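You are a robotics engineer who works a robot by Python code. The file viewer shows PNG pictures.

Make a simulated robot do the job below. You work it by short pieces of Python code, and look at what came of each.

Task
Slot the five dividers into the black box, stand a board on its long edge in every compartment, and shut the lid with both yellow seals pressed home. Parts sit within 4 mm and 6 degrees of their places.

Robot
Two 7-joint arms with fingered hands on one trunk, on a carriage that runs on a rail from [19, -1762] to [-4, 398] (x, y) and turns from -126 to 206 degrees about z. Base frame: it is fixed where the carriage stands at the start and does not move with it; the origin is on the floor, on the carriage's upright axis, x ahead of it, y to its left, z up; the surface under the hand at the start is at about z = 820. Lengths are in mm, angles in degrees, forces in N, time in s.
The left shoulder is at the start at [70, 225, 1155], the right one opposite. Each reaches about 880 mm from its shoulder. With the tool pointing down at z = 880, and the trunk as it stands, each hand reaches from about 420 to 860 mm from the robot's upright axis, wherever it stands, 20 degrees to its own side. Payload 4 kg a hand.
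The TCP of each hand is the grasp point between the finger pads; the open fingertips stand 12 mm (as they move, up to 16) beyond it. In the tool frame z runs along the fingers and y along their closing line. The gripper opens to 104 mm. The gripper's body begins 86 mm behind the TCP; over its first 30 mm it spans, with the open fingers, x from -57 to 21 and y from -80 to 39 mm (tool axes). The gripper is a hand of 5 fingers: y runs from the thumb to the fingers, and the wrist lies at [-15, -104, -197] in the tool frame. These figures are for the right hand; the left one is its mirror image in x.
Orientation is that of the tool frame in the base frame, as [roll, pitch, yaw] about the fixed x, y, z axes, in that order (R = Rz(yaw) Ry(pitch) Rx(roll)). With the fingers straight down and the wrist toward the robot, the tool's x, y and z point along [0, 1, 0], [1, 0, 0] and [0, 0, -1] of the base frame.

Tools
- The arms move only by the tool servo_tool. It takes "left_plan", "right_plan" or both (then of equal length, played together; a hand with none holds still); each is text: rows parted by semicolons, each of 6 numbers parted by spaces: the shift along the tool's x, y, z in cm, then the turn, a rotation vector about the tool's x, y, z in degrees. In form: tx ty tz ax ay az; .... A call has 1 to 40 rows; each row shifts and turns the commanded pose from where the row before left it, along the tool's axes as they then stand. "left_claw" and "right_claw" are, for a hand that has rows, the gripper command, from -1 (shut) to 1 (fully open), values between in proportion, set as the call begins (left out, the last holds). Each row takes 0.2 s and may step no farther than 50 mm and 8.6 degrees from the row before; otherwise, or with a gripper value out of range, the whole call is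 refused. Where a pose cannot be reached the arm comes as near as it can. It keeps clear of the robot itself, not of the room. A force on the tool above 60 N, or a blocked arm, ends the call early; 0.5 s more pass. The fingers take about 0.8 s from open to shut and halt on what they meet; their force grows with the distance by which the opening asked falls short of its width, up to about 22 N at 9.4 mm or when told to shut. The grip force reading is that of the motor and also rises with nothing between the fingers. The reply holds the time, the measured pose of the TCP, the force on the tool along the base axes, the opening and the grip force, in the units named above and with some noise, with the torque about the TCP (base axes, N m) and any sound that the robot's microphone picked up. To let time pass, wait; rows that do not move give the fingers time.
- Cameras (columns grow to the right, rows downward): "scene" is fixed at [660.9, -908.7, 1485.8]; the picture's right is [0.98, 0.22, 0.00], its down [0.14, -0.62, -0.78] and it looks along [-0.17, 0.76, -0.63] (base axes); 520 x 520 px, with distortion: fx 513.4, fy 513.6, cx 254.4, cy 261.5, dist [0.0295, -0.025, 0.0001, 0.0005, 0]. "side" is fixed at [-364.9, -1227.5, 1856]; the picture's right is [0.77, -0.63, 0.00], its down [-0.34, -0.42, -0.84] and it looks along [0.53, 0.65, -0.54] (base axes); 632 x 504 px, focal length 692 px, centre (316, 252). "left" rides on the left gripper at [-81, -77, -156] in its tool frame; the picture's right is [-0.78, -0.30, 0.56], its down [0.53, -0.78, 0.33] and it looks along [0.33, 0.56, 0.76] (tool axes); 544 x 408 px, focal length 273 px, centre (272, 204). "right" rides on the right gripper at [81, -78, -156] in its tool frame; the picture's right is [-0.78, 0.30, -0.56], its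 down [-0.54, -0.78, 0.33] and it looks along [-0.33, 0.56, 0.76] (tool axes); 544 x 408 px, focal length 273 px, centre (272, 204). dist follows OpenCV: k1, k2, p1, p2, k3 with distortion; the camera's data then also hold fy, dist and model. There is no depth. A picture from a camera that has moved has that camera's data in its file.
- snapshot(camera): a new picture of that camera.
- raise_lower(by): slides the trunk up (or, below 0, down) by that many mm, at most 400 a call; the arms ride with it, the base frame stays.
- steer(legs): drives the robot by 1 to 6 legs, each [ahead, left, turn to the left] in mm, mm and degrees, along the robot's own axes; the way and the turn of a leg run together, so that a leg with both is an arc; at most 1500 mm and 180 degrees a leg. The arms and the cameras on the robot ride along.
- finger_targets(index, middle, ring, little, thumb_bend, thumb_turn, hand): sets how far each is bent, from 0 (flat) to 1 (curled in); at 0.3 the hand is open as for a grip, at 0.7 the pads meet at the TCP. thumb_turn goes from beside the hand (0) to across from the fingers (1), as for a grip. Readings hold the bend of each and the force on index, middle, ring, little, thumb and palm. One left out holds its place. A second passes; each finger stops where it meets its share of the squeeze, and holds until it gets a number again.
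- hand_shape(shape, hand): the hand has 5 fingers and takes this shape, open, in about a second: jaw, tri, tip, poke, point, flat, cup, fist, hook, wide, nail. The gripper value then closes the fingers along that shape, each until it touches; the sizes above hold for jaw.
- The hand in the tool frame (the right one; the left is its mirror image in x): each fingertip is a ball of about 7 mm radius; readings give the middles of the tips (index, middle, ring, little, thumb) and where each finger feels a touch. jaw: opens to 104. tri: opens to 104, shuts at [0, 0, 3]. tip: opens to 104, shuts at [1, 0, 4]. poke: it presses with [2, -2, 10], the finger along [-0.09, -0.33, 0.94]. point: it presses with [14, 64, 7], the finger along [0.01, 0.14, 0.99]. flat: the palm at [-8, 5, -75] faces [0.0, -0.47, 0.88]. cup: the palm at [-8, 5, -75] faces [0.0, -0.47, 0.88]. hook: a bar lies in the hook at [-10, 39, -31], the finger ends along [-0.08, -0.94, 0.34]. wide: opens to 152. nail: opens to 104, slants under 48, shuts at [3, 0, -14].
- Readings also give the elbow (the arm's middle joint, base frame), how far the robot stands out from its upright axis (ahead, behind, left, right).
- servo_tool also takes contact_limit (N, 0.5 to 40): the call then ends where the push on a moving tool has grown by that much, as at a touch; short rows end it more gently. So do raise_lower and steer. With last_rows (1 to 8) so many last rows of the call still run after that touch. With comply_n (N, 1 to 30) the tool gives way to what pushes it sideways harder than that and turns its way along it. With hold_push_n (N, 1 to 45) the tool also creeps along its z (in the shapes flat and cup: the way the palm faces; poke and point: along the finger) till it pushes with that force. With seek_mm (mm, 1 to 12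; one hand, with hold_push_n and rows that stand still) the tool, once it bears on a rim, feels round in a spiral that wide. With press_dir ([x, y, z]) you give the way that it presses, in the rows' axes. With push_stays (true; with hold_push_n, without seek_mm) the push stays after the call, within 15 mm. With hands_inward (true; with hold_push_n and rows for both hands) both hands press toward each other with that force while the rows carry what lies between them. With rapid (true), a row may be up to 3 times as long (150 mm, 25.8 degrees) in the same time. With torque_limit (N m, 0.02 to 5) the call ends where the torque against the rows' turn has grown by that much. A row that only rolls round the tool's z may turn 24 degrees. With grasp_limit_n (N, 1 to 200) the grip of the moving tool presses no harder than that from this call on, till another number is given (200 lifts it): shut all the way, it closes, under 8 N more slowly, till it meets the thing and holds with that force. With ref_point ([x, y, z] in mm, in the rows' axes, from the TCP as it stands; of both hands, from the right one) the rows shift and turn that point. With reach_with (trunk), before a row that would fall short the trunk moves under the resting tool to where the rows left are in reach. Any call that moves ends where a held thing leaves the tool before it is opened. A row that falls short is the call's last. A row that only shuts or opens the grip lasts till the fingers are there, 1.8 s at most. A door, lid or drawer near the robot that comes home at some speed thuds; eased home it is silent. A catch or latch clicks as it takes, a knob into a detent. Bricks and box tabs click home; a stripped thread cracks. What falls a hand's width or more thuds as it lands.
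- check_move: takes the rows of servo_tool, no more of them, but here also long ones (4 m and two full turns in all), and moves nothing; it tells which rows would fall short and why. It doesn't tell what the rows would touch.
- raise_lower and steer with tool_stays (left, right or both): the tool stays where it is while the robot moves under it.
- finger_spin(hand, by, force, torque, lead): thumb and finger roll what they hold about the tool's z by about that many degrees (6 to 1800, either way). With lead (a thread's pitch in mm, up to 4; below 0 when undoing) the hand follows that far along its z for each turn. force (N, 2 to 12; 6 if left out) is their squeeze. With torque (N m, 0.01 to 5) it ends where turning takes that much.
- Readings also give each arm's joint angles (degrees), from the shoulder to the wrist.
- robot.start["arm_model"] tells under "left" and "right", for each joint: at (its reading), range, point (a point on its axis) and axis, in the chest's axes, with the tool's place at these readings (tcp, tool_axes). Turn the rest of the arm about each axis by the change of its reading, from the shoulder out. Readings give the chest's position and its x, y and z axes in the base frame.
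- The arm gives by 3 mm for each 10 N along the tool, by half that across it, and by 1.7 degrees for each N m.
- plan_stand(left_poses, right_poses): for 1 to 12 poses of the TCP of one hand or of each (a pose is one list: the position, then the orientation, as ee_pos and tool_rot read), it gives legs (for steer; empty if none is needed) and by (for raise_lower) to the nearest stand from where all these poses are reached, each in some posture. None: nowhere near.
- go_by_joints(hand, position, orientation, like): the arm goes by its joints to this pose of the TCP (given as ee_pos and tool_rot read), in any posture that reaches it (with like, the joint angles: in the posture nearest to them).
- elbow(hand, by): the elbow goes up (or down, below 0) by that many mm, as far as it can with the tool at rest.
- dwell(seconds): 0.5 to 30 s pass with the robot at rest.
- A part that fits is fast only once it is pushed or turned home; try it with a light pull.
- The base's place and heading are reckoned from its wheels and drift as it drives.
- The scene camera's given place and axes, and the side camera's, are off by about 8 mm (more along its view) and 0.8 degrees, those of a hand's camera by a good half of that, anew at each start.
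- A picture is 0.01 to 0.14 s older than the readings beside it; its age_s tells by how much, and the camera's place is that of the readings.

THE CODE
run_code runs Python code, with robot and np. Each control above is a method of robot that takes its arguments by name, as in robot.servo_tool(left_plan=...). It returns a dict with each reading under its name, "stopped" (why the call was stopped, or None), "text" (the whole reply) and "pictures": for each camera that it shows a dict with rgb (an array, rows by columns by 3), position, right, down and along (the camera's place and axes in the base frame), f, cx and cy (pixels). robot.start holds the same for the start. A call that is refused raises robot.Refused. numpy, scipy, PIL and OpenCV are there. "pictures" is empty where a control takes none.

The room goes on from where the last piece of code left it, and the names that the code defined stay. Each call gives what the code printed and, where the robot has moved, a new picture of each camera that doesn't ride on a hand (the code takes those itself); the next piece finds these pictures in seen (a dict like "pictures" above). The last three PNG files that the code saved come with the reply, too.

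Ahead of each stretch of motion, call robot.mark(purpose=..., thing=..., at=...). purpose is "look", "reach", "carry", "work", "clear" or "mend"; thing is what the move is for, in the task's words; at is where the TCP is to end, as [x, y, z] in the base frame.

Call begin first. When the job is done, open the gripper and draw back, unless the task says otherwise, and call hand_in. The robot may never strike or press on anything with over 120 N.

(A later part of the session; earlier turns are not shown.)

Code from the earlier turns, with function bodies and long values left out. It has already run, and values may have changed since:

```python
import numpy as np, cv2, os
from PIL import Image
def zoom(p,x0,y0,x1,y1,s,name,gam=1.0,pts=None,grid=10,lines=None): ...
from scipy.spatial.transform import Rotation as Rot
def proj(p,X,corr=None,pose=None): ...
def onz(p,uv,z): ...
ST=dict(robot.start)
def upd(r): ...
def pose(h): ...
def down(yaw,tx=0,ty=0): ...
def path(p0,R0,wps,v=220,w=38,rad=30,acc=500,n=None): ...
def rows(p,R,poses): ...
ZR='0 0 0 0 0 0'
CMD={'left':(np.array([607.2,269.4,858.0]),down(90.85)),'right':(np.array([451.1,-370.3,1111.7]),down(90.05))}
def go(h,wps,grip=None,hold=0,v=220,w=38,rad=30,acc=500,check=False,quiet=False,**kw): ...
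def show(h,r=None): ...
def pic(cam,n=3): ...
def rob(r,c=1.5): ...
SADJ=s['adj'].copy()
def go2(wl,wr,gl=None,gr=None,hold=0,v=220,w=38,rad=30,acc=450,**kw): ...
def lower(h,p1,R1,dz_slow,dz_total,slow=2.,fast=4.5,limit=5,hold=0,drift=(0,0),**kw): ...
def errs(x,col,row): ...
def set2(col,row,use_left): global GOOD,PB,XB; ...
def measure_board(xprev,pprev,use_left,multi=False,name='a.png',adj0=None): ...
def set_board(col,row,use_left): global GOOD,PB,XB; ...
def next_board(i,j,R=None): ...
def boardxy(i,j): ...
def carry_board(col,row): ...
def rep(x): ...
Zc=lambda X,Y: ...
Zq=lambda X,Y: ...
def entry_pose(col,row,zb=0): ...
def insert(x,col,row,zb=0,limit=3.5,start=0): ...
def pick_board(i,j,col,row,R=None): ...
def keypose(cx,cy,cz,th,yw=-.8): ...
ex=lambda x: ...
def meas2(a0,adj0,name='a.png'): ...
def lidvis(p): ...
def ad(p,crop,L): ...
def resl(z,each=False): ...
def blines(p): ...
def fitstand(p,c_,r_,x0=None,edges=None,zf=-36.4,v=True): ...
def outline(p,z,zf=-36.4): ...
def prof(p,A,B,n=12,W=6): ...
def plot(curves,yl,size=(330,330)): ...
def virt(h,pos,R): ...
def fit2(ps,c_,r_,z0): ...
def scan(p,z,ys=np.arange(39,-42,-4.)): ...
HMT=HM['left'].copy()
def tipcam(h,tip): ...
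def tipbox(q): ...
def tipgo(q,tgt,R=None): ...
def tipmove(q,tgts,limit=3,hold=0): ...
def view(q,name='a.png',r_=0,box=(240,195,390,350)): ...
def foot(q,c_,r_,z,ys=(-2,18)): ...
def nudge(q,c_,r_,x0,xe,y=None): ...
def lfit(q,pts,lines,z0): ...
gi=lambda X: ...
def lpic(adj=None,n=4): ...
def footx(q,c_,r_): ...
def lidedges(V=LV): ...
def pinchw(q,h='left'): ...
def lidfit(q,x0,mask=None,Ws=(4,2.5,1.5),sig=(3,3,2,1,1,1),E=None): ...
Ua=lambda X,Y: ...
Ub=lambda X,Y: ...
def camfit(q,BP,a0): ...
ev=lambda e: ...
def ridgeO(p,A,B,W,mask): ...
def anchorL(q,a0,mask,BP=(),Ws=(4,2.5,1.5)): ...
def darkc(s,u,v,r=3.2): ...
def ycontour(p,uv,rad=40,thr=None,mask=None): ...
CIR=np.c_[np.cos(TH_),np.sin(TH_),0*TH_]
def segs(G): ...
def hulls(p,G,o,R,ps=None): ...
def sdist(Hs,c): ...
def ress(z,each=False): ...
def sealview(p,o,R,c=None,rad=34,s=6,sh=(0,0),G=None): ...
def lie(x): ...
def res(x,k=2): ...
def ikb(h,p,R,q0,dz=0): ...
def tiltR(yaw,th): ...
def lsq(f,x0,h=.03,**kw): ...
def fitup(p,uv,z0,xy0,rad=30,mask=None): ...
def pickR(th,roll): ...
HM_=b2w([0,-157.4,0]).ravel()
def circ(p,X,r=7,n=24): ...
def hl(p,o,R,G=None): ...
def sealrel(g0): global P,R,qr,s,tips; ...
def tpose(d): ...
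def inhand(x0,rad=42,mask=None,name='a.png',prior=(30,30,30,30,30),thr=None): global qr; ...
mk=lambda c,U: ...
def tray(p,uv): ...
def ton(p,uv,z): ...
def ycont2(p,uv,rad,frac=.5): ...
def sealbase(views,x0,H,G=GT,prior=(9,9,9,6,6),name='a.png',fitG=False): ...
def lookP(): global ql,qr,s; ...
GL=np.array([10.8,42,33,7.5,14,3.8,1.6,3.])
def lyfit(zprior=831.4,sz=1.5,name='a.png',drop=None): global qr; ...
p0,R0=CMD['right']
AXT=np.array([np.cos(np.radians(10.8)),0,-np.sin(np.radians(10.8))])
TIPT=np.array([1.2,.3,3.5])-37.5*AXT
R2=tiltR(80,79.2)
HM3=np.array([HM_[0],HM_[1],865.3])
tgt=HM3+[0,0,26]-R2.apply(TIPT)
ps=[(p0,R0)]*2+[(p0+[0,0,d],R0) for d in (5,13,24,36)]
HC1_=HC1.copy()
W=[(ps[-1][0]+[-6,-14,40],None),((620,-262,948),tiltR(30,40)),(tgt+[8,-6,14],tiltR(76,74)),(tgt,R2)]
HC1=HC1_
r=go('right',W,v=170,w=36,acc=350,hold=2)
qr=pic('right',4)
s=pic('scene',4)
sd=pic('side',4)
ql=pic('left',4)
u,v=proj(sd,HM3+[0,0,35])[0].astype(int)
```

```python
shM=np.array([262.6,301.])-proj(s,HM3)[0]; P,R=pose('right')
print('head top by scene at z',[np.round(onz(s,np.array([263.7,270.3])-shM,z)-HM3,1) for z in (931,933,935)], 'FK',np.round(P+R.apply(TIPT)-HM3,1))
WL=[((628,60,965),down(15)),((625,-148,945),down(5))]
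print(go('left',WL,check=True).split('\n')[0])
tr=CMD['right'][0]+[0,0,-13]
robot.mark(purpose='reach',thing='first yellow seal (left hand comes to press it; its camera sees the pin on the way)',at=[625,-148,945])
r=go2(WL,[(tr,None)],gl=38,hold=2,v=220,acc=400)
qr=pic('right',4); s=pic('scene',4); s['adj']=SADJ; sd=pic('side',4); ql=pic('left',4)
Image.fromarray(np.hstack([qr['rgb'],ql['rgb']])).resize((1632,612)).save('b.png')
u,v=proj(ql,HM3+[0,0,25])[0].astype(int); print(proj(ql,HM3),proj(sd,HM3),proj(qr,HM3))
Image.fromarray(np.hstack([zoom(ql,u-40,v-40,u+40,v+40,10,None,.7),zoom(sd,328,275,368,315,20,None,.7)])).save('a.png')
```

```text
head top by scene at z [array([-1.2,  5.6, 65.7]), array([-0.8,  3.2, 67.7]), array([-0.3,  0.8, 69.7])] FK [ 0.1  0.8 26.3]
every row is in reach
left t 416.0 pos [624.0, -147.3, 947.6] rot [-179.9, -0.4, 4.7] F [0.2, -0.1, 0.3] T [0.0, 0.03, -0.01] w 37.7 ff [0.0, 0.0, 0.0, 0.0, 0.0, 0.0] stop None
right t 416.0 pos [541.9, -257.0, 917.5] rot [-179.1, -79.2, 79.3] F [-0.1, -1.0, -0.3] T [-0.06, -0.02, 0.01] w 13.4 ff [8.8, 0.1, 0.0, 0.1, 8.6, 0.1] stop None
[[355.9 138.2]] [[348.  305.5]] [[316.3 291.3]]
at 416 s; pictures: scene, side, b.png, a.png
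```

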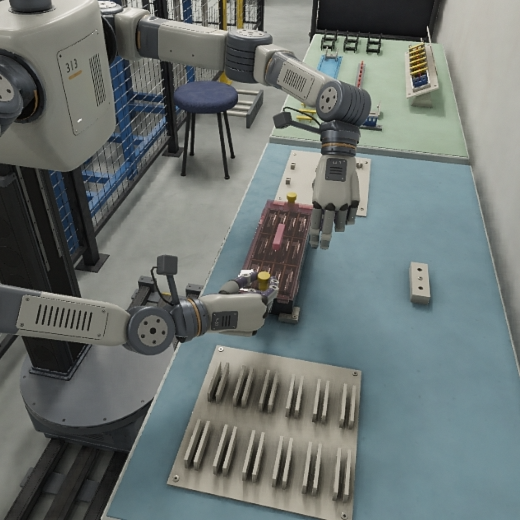

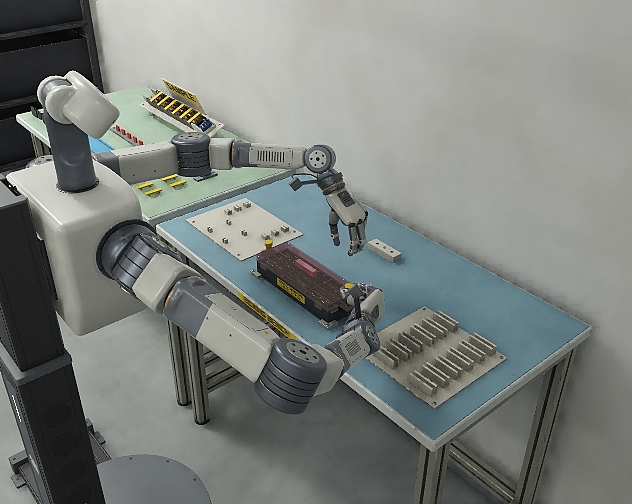

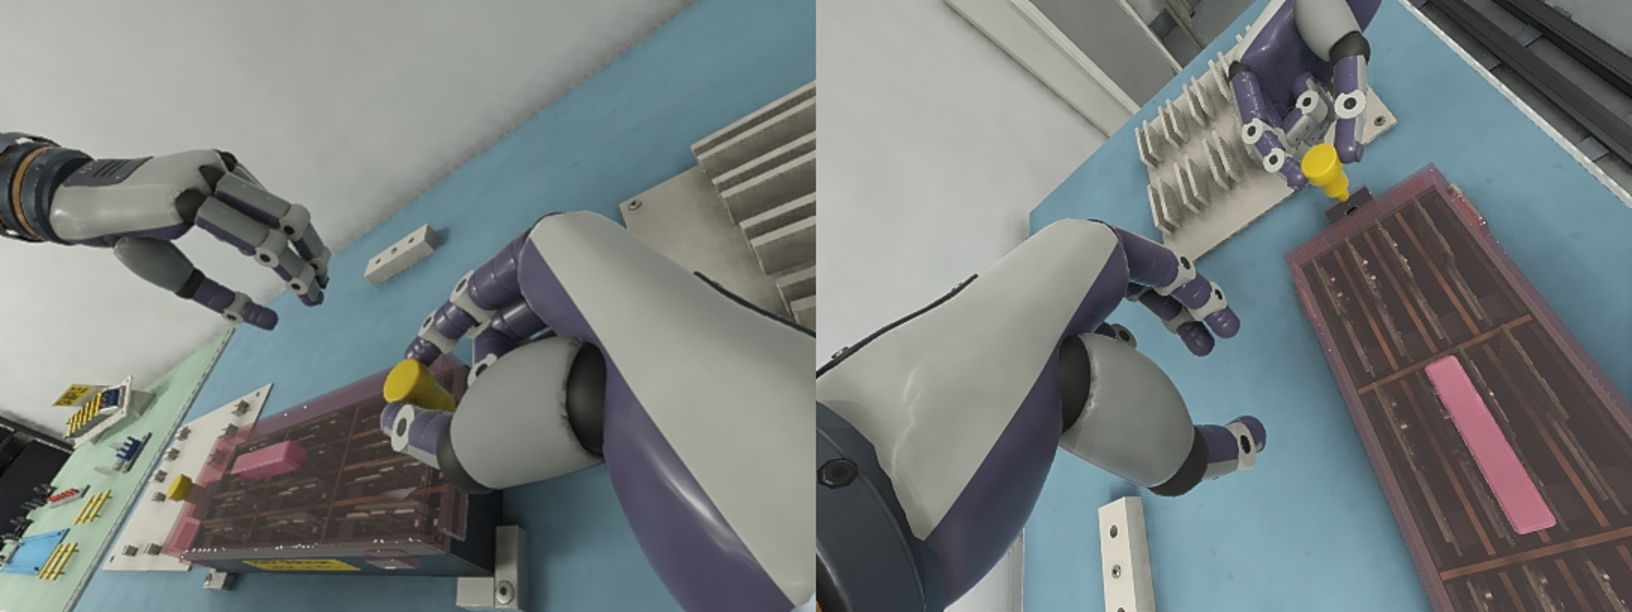

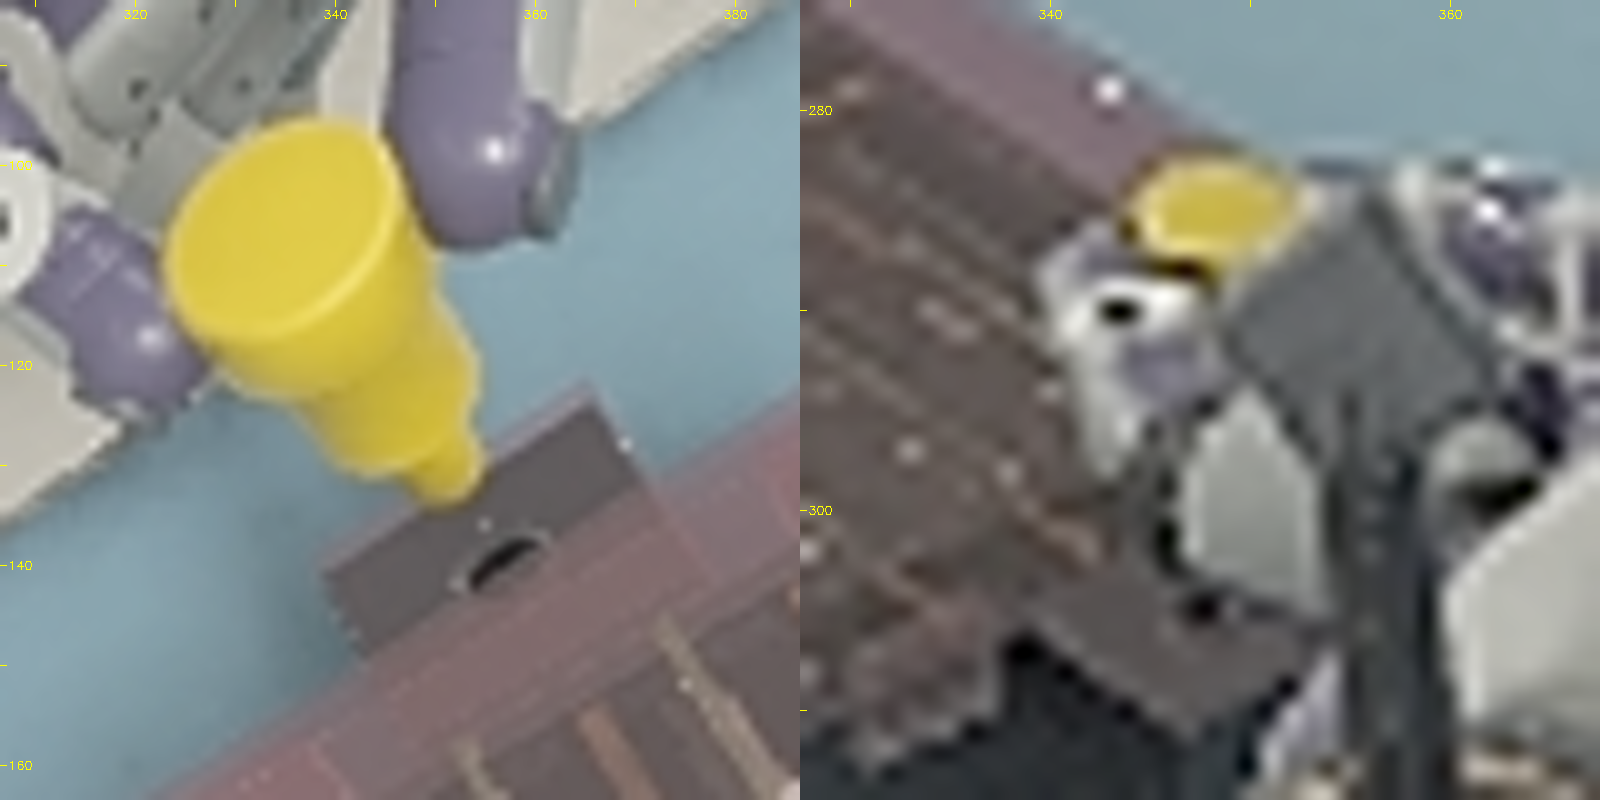

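```python
anchorL(ql,np.array([.2,-3.2,1.3,0,0,.1]),HMT); print(proj(ql,HM3),proj(ql,HM3-[0,0,2.8])); ADL=ql['adj'].copy()
def fitM(x0,hl_=(357.2,141.0),G=GL,prior=(9,9,9,8,8),name='a.png',cut=None):
    global ql,s,sd
    ql=pic('left',4); ql['adj']=ADL; s=pic('scene',4); s['adj']=SADJ; sd=pic('side',4); x0=np.array(x0,float); x0[:3]+=HM3
    P,R=pose('right'); tips=P+R.apply(np.array(ST['right_fingertips'])); V=[(ql,np.array(hl_),32,1.),(s,np.array([262.6,301.]),16,.8),(sd,np.array([347.8,305.]),9,.6)]; D=[]
    for p,hu,rad,w in V:
        sh=hu-proj(p,HM3)[0]; c=ycont2(p,proj(p,x0[:3]+[0,0,22 if p is ql else 35])[0]+sh,rad); top=proj(p,x0[:3]+[0,0,42])[0]+sh
        if p is s: c=c[c[:,1]<top[1]+10]
        if p is sd: c=c[c[:,1]<top[1]+.3]
        if p is ql and cut is not None: c=c[cut(c)]
        D.append((sh,c))
    po=lambda x:(x[:3],Rot.from_rotvec(np.radians([x[3],x[4],0])))
    f=lambda x:np.concatenate([v[3]*rob(sdist(hulls(v[0],G,*po(x)),c-sh)/.4,2) for v,(sh,c) in zip(V,D)]+[(x-x0)/np.array(prior)])
    x=lsq(f,x0).x; o,Rr=po(x); print('tip-hole',np.round(o-HM3,1),'tilt',np.round(x[3:5],1),'head-hole',np.round(o+Rr.apply([0,0,37.5])-HM3,1)); ims=[]
    for (p,hu,rad,w),(sh,c),r_ in zip(V,D,(30,20,15)):
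        u,v=(proj(p,o+[0,0,20])[0]+sh).astype(int); L=[(a+sh,b+sh) for a,b in hl(p,o,Rr,G)]; U=proj(p,HM3+np.c_[CIR[:,:2]*4,np.zeros(len(CIR))])+sh; L+=[(U[i-1],U[i]) for i in range(len(U))]
        ims.append(zoom(p,u-r_,v-r_,u+r_,v+r_,600//(2*r_),None,.6,lines=L,pts=c[::6]))
    Image.fromarray(np.hstack(ims)).save(name); return np.r_[o-HM3,x[3:]]
xm=fitM([0,1,15,0,0])
```

```text
adj [-1.8 -3.4 -0.4  0.1 -0.   0.2] [(13, 0.0), (15, 0.2), (46, 0.3), 0, (13, -0.0), (15, -0.0), (2, 0.5), (13, -0.2), (12, -0.2), (14, -0.1), (41, 0.1), (8, -0.1), (31, 2.2), (41, -0.2)]
[[357.6 141.7]] [[358.5 143.1]]
tip-hole [-0.7 -0.7 18.4] tilt [-2.5  0.9] head-hole [-0.1  0.9 55.9]
at 416 s; pictures: a.png
```

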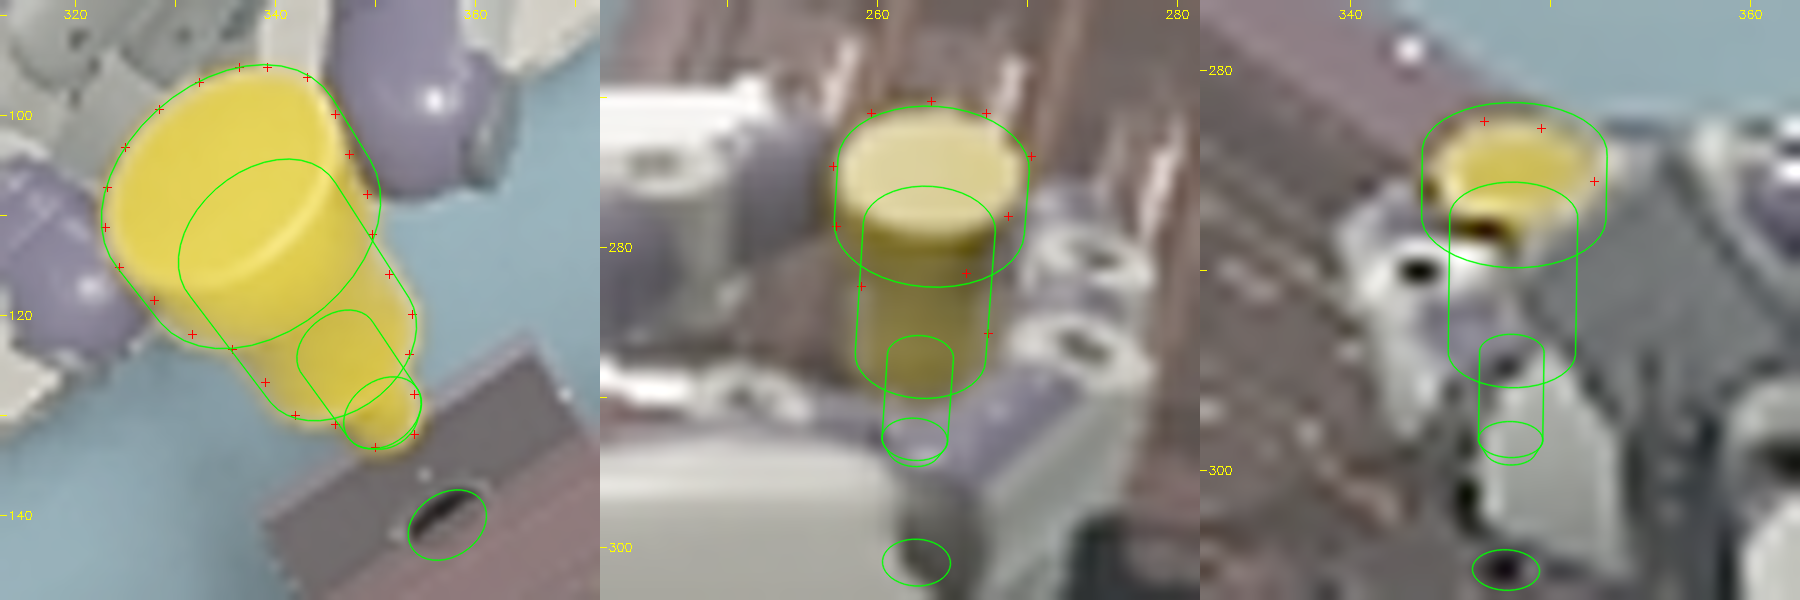

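```python
def tipmove(d,rx=0,ry=0):
    p,R=CMD['right']; tip=p+R.apply(TIPT); Rn=Rot.from_rotvec(np.radians([rx,ry,0]))*R; return tip+d-Rn.apply(TIPT),Rn
pn,Rn=tipmove(np.array([.6,.7,-12.5]),1.6,-.5)
robot.mark(purpose='carry',thing='first yellow seal',at=pn.round(1).tolist())
r=go('right',[(pn,Rn)],v=30,acc=120,hold=2); print(ST['right_touch'])
xm=fitM([0,0,6,-1,0])
Image.fromarray(np.hstack([zoom(ql,325,100,375,150,16,None,.6),zoom(sd,328,275,368,315,20,None,.7)])).save('b.png')
```

```text
right t 417.3 pos [543.0, -256.5, 904.5] rot [178.6, -81.0, 81.6] F [0.3, 0.0, -0.1] T [0.02, -0.01, 0.01] w 13.4 ff [8.8, 0.0, 0.0, 0.1, 8.7, 0.0] stop None
[[-0.7, 10.7, 3.5], None, None, None, [-0.8, -9.9, 3.8]]
tip-hole [ 0.3 -0.6  5.3] tilt [-3.8  0.2] head-hole [ 0.4  1.9 42.7]
at 417 s; pictures: scene, side, a.png, b.png
```

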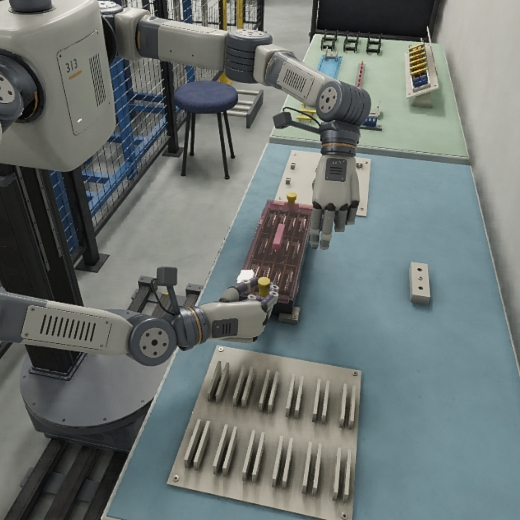

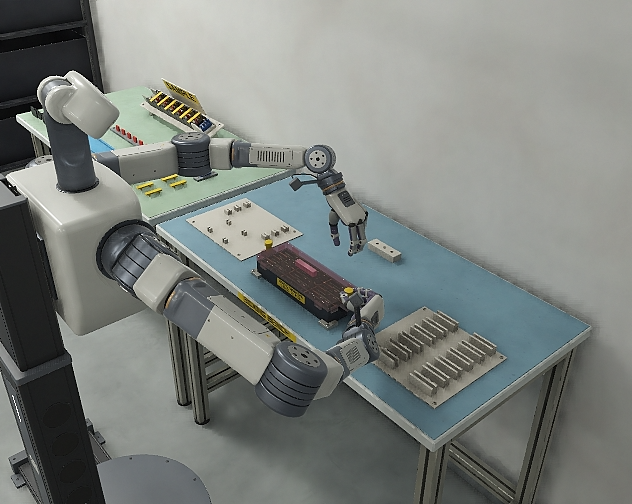

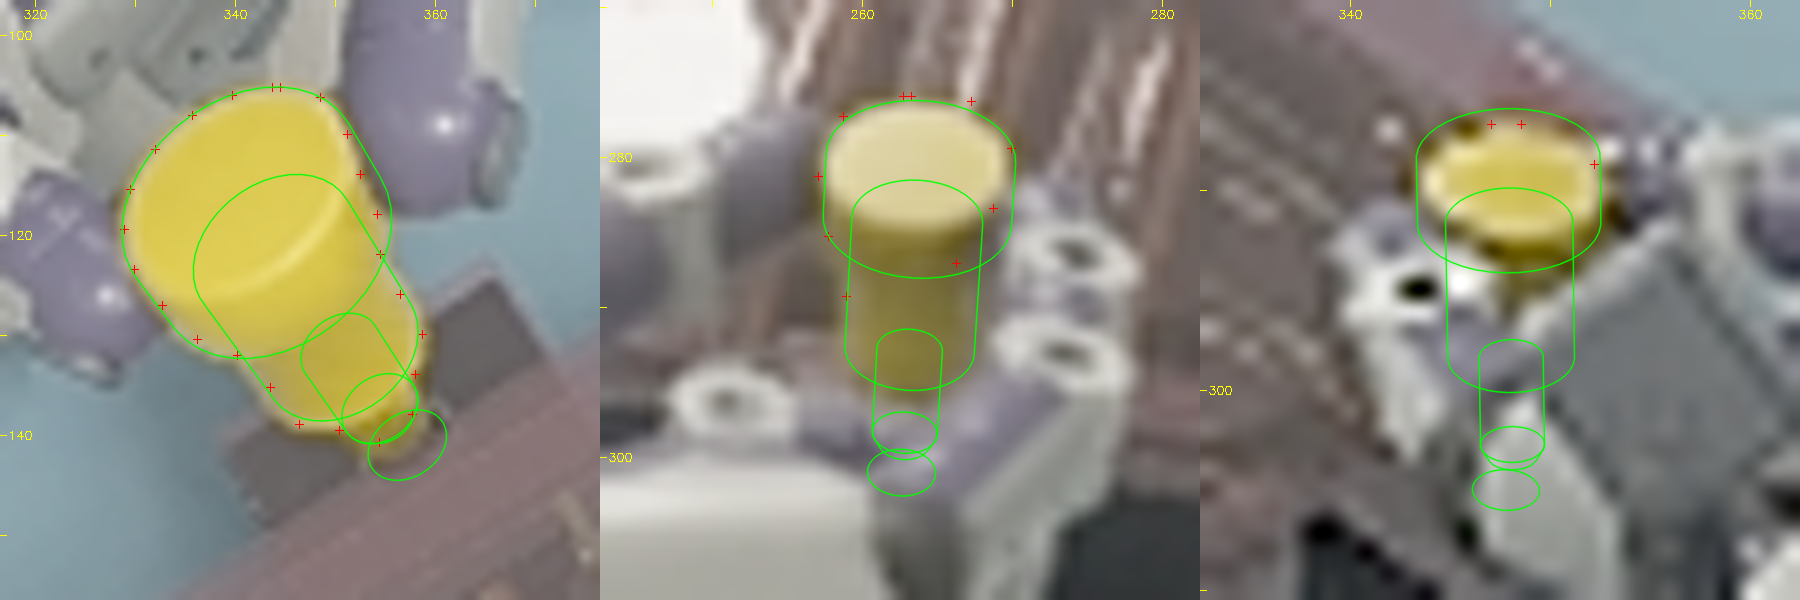

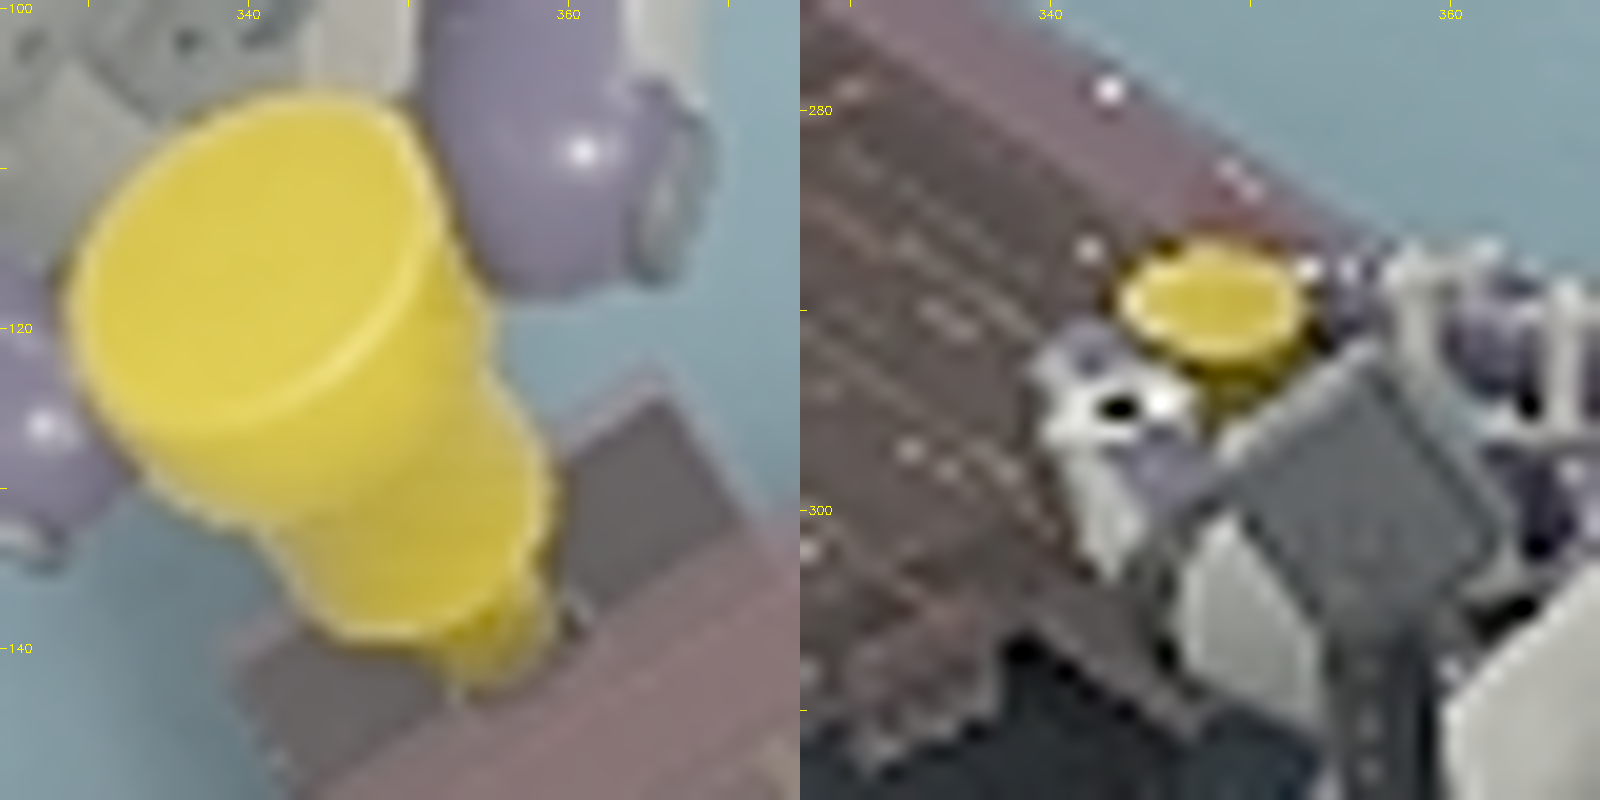

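```python
p0,R0=CMD['right']; print(p0); Z0=pose('right')[0][2]
robot.mark(purpose='work',thing='first yellow seal into its hole',at=(p0-[.7,0,12]).round(1).tolist())
r=lower('right',p0-[.7,0.1,1.5],R0,8,12,slow=1.2,fast=1.5,limit=3.5)
print(ST['right_fingertips'],ST['right_touch'],Z0-pose('right')[0][2])
xm=fitM([0,0,-3,-1,0],prior=(1,1,9,3,3))
Image.fromarray(np.hstack([zoom(ql,325,100,375,150,16,None,.6),zoom(s,243,270,283,310,20,None,.7)])).save('b.png')
```

```text
[ 541.  -258.5  902.7]
right t 419.2 pos [542.2, -258.1, 897.8] rot [178.7, -80.9, 81.5] F [0.3, 0.4, -0.4] T [0.0, 0.0, -0.03] w 13.3 ff [8.9, 0.0, 0.0, 0.1, 8.7, 0.0] stop stopped in row 7 (right hand): the force on the tool changed by as much as was asked; the commanded pose now lies on the row's line, as far along as the tool got
   > stopped in row 7 (right hand): the force on the tool changed by as much as was asked; the commanded pose now lies on the row's line, as far along as the tool got
[[-0.7, 14.6, 3.3], [-7.4, -3.0, -58.7], [-25.2, -4.5, -64.5], [-36.4, -5.2, -70.2], [-0.1, -15.2, 2.9]] [[0.3, 10.7, 3.2], None, None, None, [-0.9, -10.4, 3.0]] 6.7000000000000455
tip-hole [-0.   0.5 -2.2] tilt [0.9 0. ] head-hole [-0.  -0.1 35.3]
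at 419 s; pictures: scene, side, a.png, b.png
```

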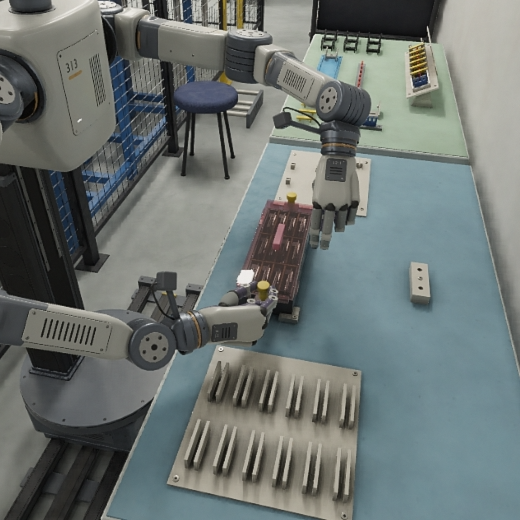

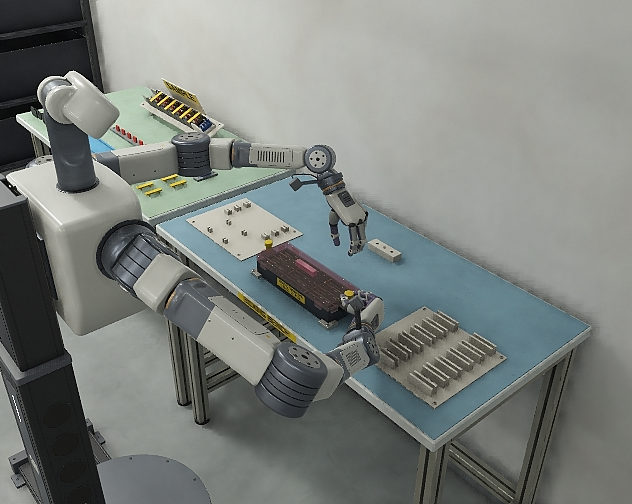

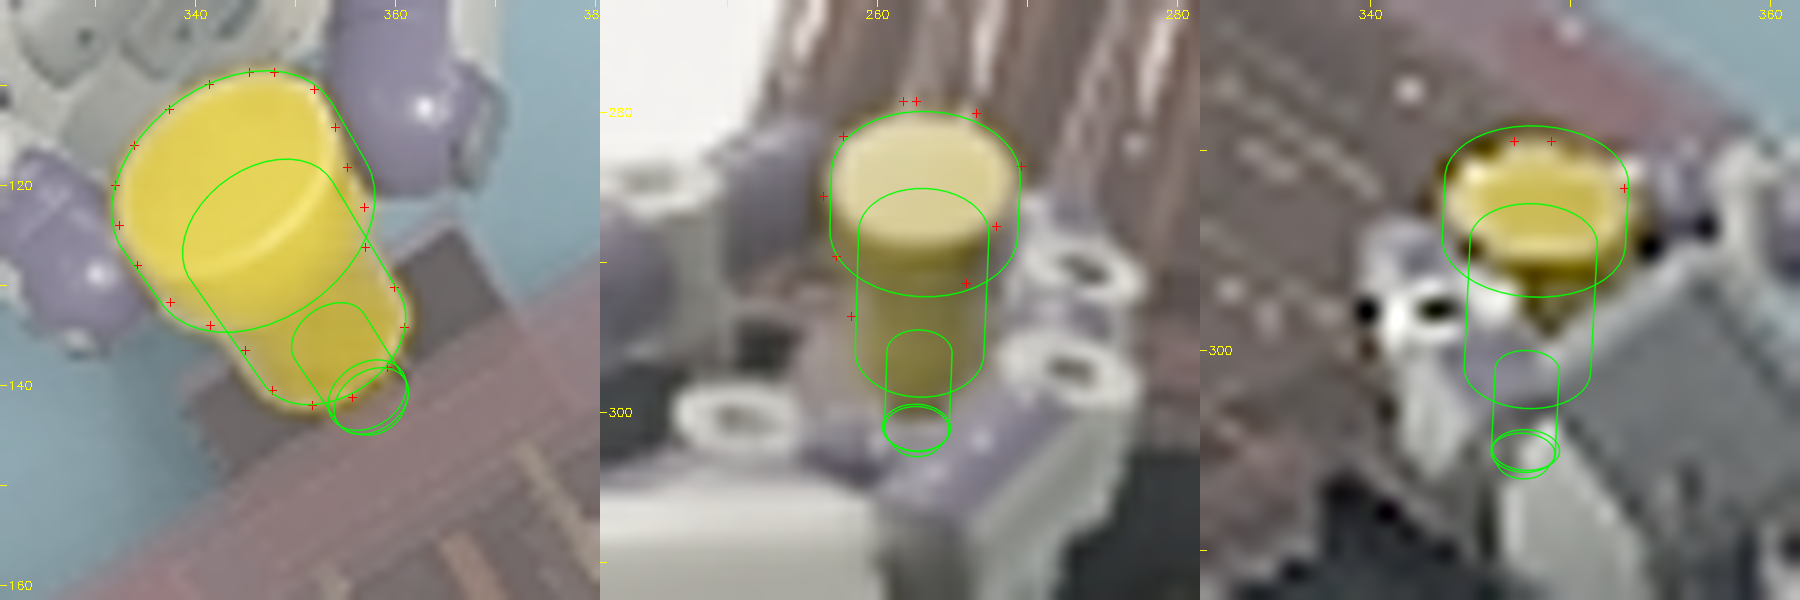

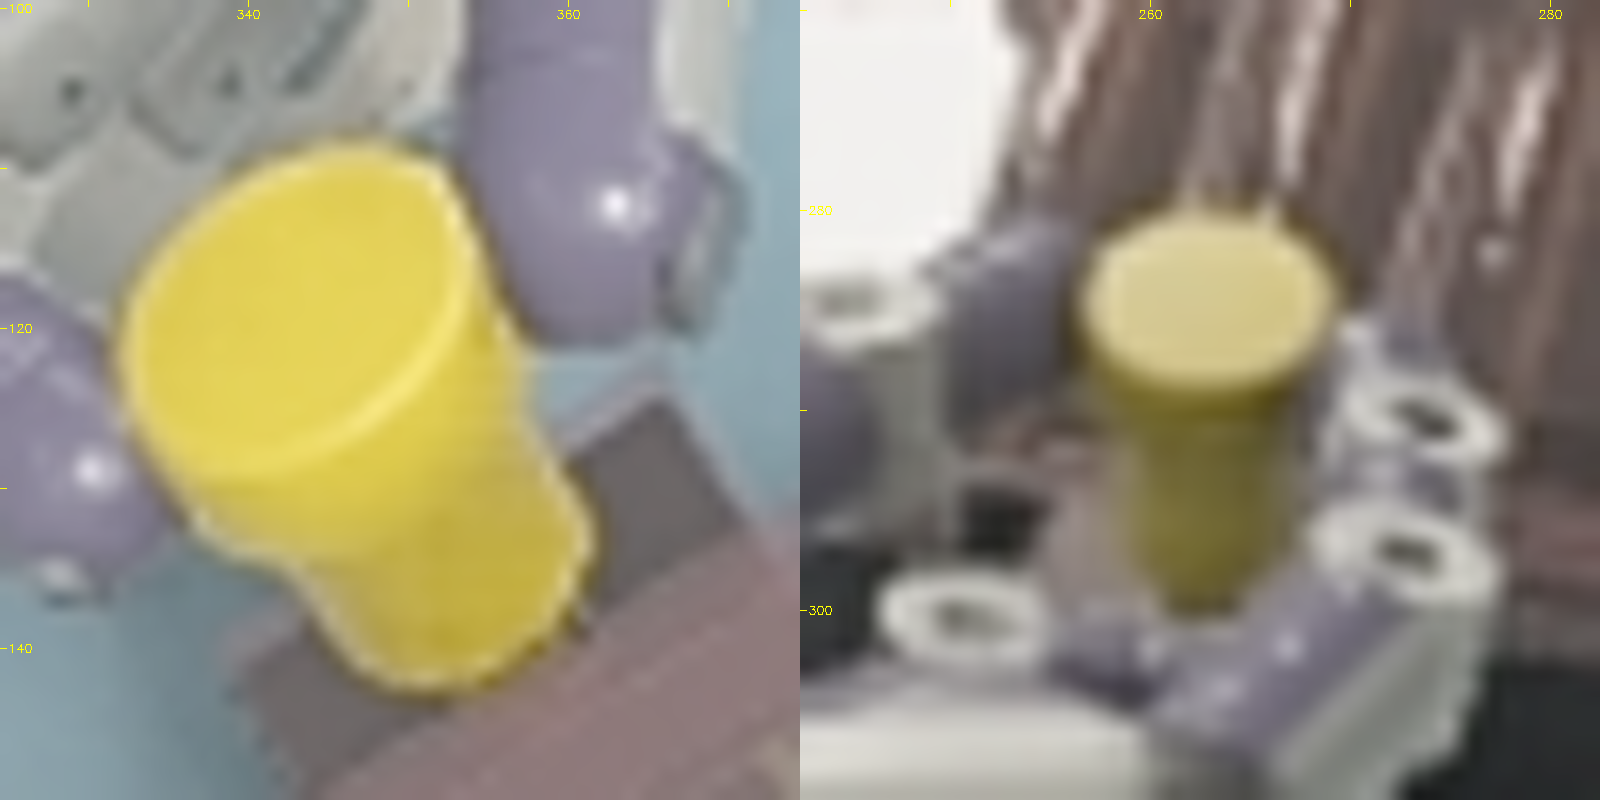

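```python
p0,R0=CMD['right']; Z1=p0[2]
robot.mark(purpose='work',thing='press first yellow seal home',at=(p0-[0,0,11]).round(1).tolist())
ps=[(p0-[0,0,d],R0) for d in np.arange(1.2,15.7,1.2)]
r=upd(robot.servo_tool(right_plan='; '.join(rows(p0,R0,ps)),contact_limit=10,grasp_limit_n=11)); show('right',r)
CMD['right']=ps[-1] if r['stopped'] is None else pose('right')
print(ST['right_fingertips'],ST['right_touch'],Z1-pose('right')[0][2])
xm=fitM([0,0,-10,0,0],prior=(.6,.6,9,3,3))
Image.fromarray(np.hstack([zoom(ql,325,100,375,150,16,None,.6),zoom(s,243,270,283,310,20,None,.7)])).save('b.png')
```

```text
right t 422.4 pos [543.2, -258.5, 891.4] rot [178.4, -81.4, 81.8] F [-0.1, 0.1, 1.8] T [0.0, -0.03, -0.02] w 14.8 ff [11.9, 0.0, 0.0, 0.0, 11.5, 0.0] stop stopped in row 13 (right hand): the force on the tool changed by as much as was asked; the commanded pose now lies on the row's line, as far along as the tool got
   > stopped in row 13 (right hand): the force on the tool changed by as much as was asked; the commanded pose now lies on the row's line, as far along as the tool got
[[1.6, 15.3, 3.7], [-7.4, -3.0, -58.7], [-25.2, -4.5, -64.5], [-36.4, -5.2, -70.2], [0.3, -16.5, 3.0]] [[0.8, 11.1, 4.1], None, None, None, [0.5, -10.8, 3.8]] 6.399999999999977
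tip-hole [-0.2 -2.6 -6.4] tilt [-5.9  1. ] head-hole [ 0.5  1.2 30.9]
at 422 s; pictures: scene, side, a.png, b.png
```

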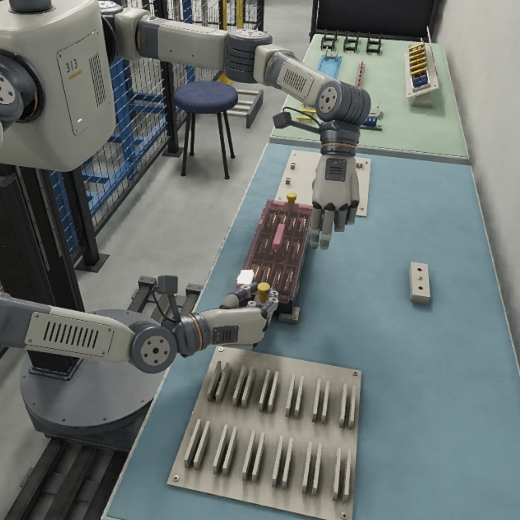

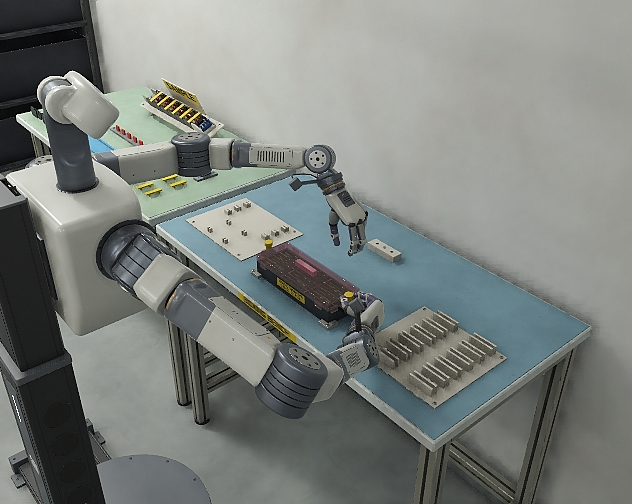

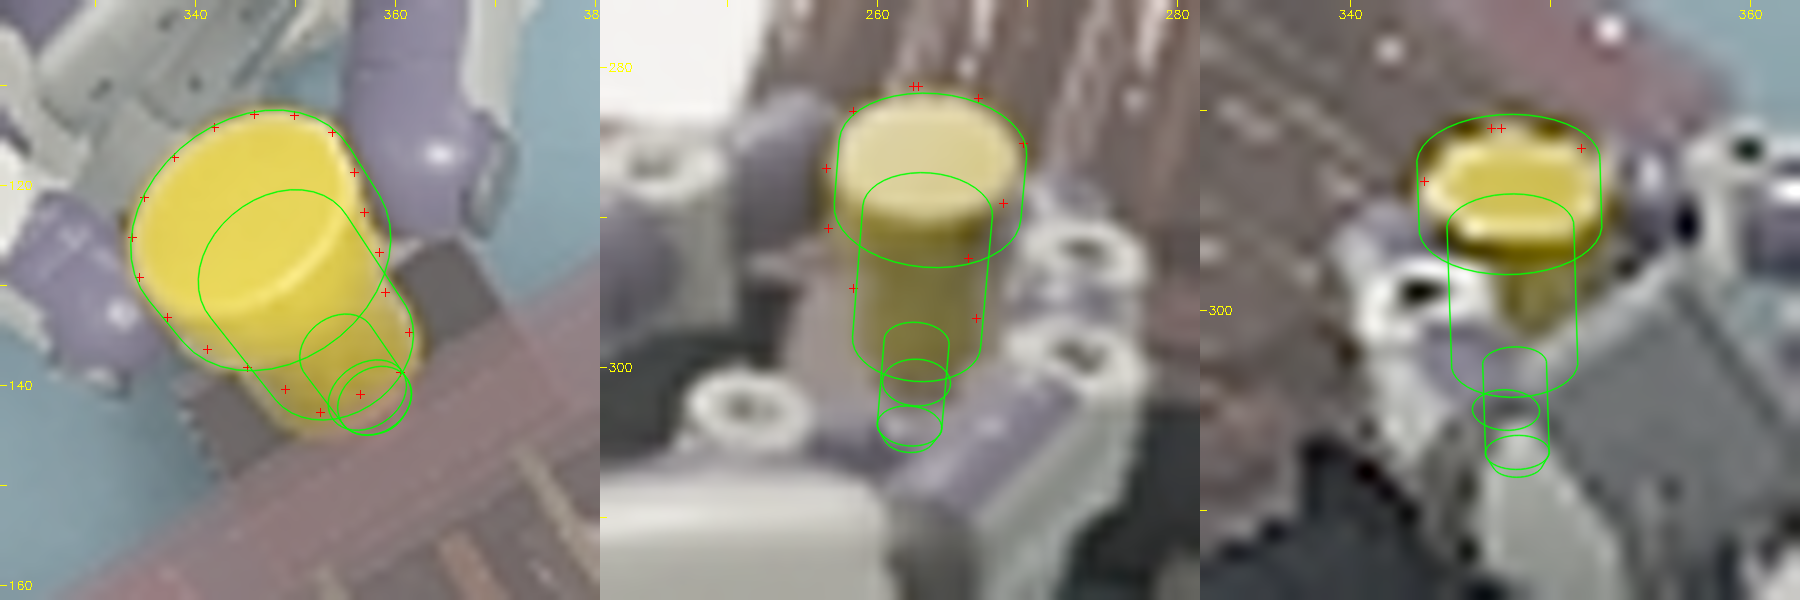

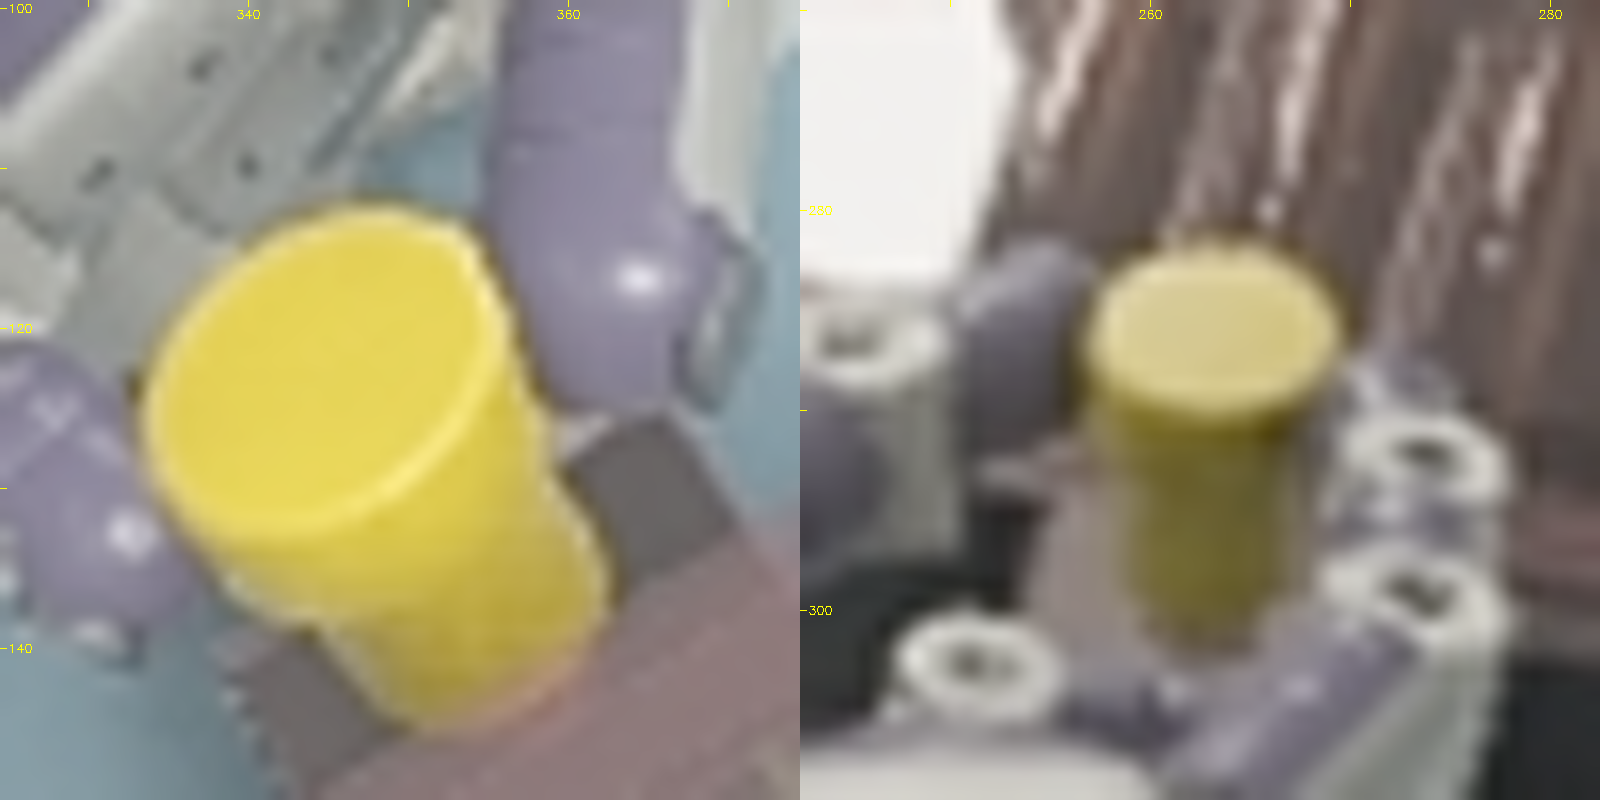

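```python
p0,R0=CMD['right']; back=p0-R0.apply([0,0,45])+[0,0,8]
WR=[(back,None),((600,-430,985),tiltR(80,55))]
RLM=down(75); hovL=np.array([HM_[0],HM_[1],865.3+35.4+22])
WL=[((590,-215,945),down(45)),(hovL+[0,0,12],RLM),(hovL,RLM)]
psR=[(p0,R0)]*3+path(p0,R0,WR,170,38,25,350); psL=[CMD['left']]*7+path(*CMD['left'],WL,150,38,25,350); n=max(len(psR),len(psL)); print(len(psR),len(psL))
psR+=[psR[-1]]*(n+1-len(psR)); psL+=[psL[-1]]*(n+1-len(psL))
plan=dict(left_plan='; '.join(rows(*CMD['left'],psL)),right_plan='; '.join(rows(p0,R0,psR)))
print(robot.check_move(**plan)['text'][:900])
for k in range(0,n,2):
    (a,Ra),(b,Rb)=psL[k],psR[k]; A=a+Ra.apply([[0,0,0],[0,65,-40],[-81,-77,-156],[15,-104,-197],[58,40,-80]]); B=b+Rb.apply([[0,0,0],[0,50,-40],[81,-78,-156],[-15,-104,-197],[24,-50,-80]])
    print(k,round(np.linalg.norm(A[:,None]-B[None],axis=2).min()),end='; ')
```

```text
12 19
right hand would fall short: row 10, 11 (row 10: joint 3, 5 at its end (1 is at the shoulder); short by 27.0 mm and 5.0 degrees; another posture of the arm reaches the last pose; with reach_with the robot looks for a place from which the rows are in reach)
left fingertips at the last pose, as now bent (base frame): [[562.0, -270.0, 922.0], [567.0, -253.0, 922.0], [539.0, -228.0, 980.0], [541.0, -216.0, 987.0], [513.0, -247.0, 922.0]]
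right fingertips at the last pose, as now bent (base frame): [[614.0, -428.0, 983.0], [587.0, -481.0, 1012.0], [584.0, -495.0, 1002.0], [581.0, -506.0, 995.0], [584.0, -424.0, 983.0]]
0 135; 2 135; 4 143; 6 157; 8 174; 10 187; 12 176; 14 166; 16 160; 18 160;
at 422 s; pictures: scene, side
```

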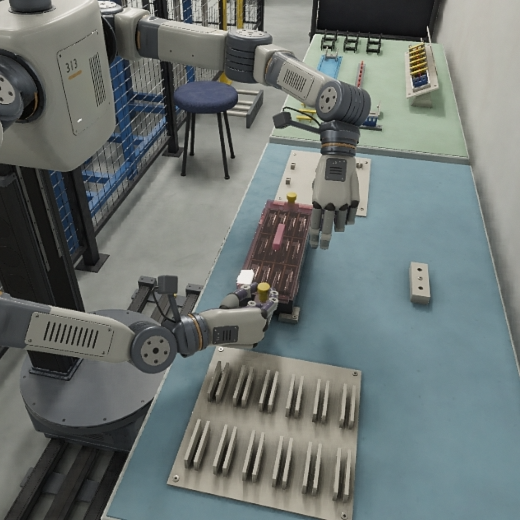

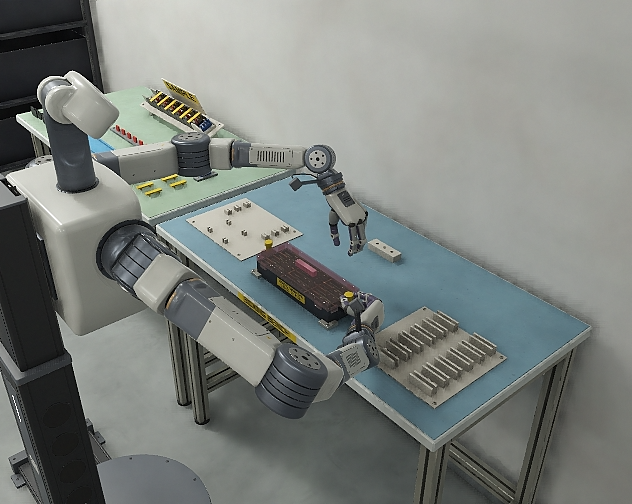

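```python
back=p0+[2,-14,55]
for park,Rk in (((610,-420,985),tiltR(88,75)),((610,-420,985),tiltR(95,70)),((620,-430,985),tiltR(100,75)),((640,-420,985),tiltR(90,79))):
    WR=[(back,None),(park,Rk)]
    psR=[(p0,R0)]*3+path(p0,R0,WR,170,38,25,350); psL=[CMD['left']]*7+path(*CMD['left'],WL,150,38,25,350); n=max(len(psR),len(psL))
    psR+=[psR[-1]]*(n+1-len(psR)); psL+=[psL[-1]]*(n+1-len(psL))
    plan=dict(left_plan='; '.join(rows(*CMD['left'],psL)),right_plan='; '.join(rows(p0,R0,psR)))
    t=robot.check_move(**plan)['text'].split('\n')[0]; dm=[]
    for k in range(n):
        (a,Ra),(b,Rb)=psL[k],psR[k]; A=a+Ra.apply([[0,0,0],[0,65,-40],[-81,-77,-156],[15,-104,-197],[58,40,-80]]); B=b+Rb.apply([[0,0,0],[0,50,-40],[81,-78,-156],[-15,-104,-197],[24,-50,-80]])
        dm.append(round(np.linalg.norm(A[:,None]-B[None],axis=2).min()))
    print(park,t[:150],min(dm),dm[-1])
    if t.startswith('every'): break
```

```text
(610, -420, 985) every row is in reach 113 150
at 422 s; pictures: scene, side
```

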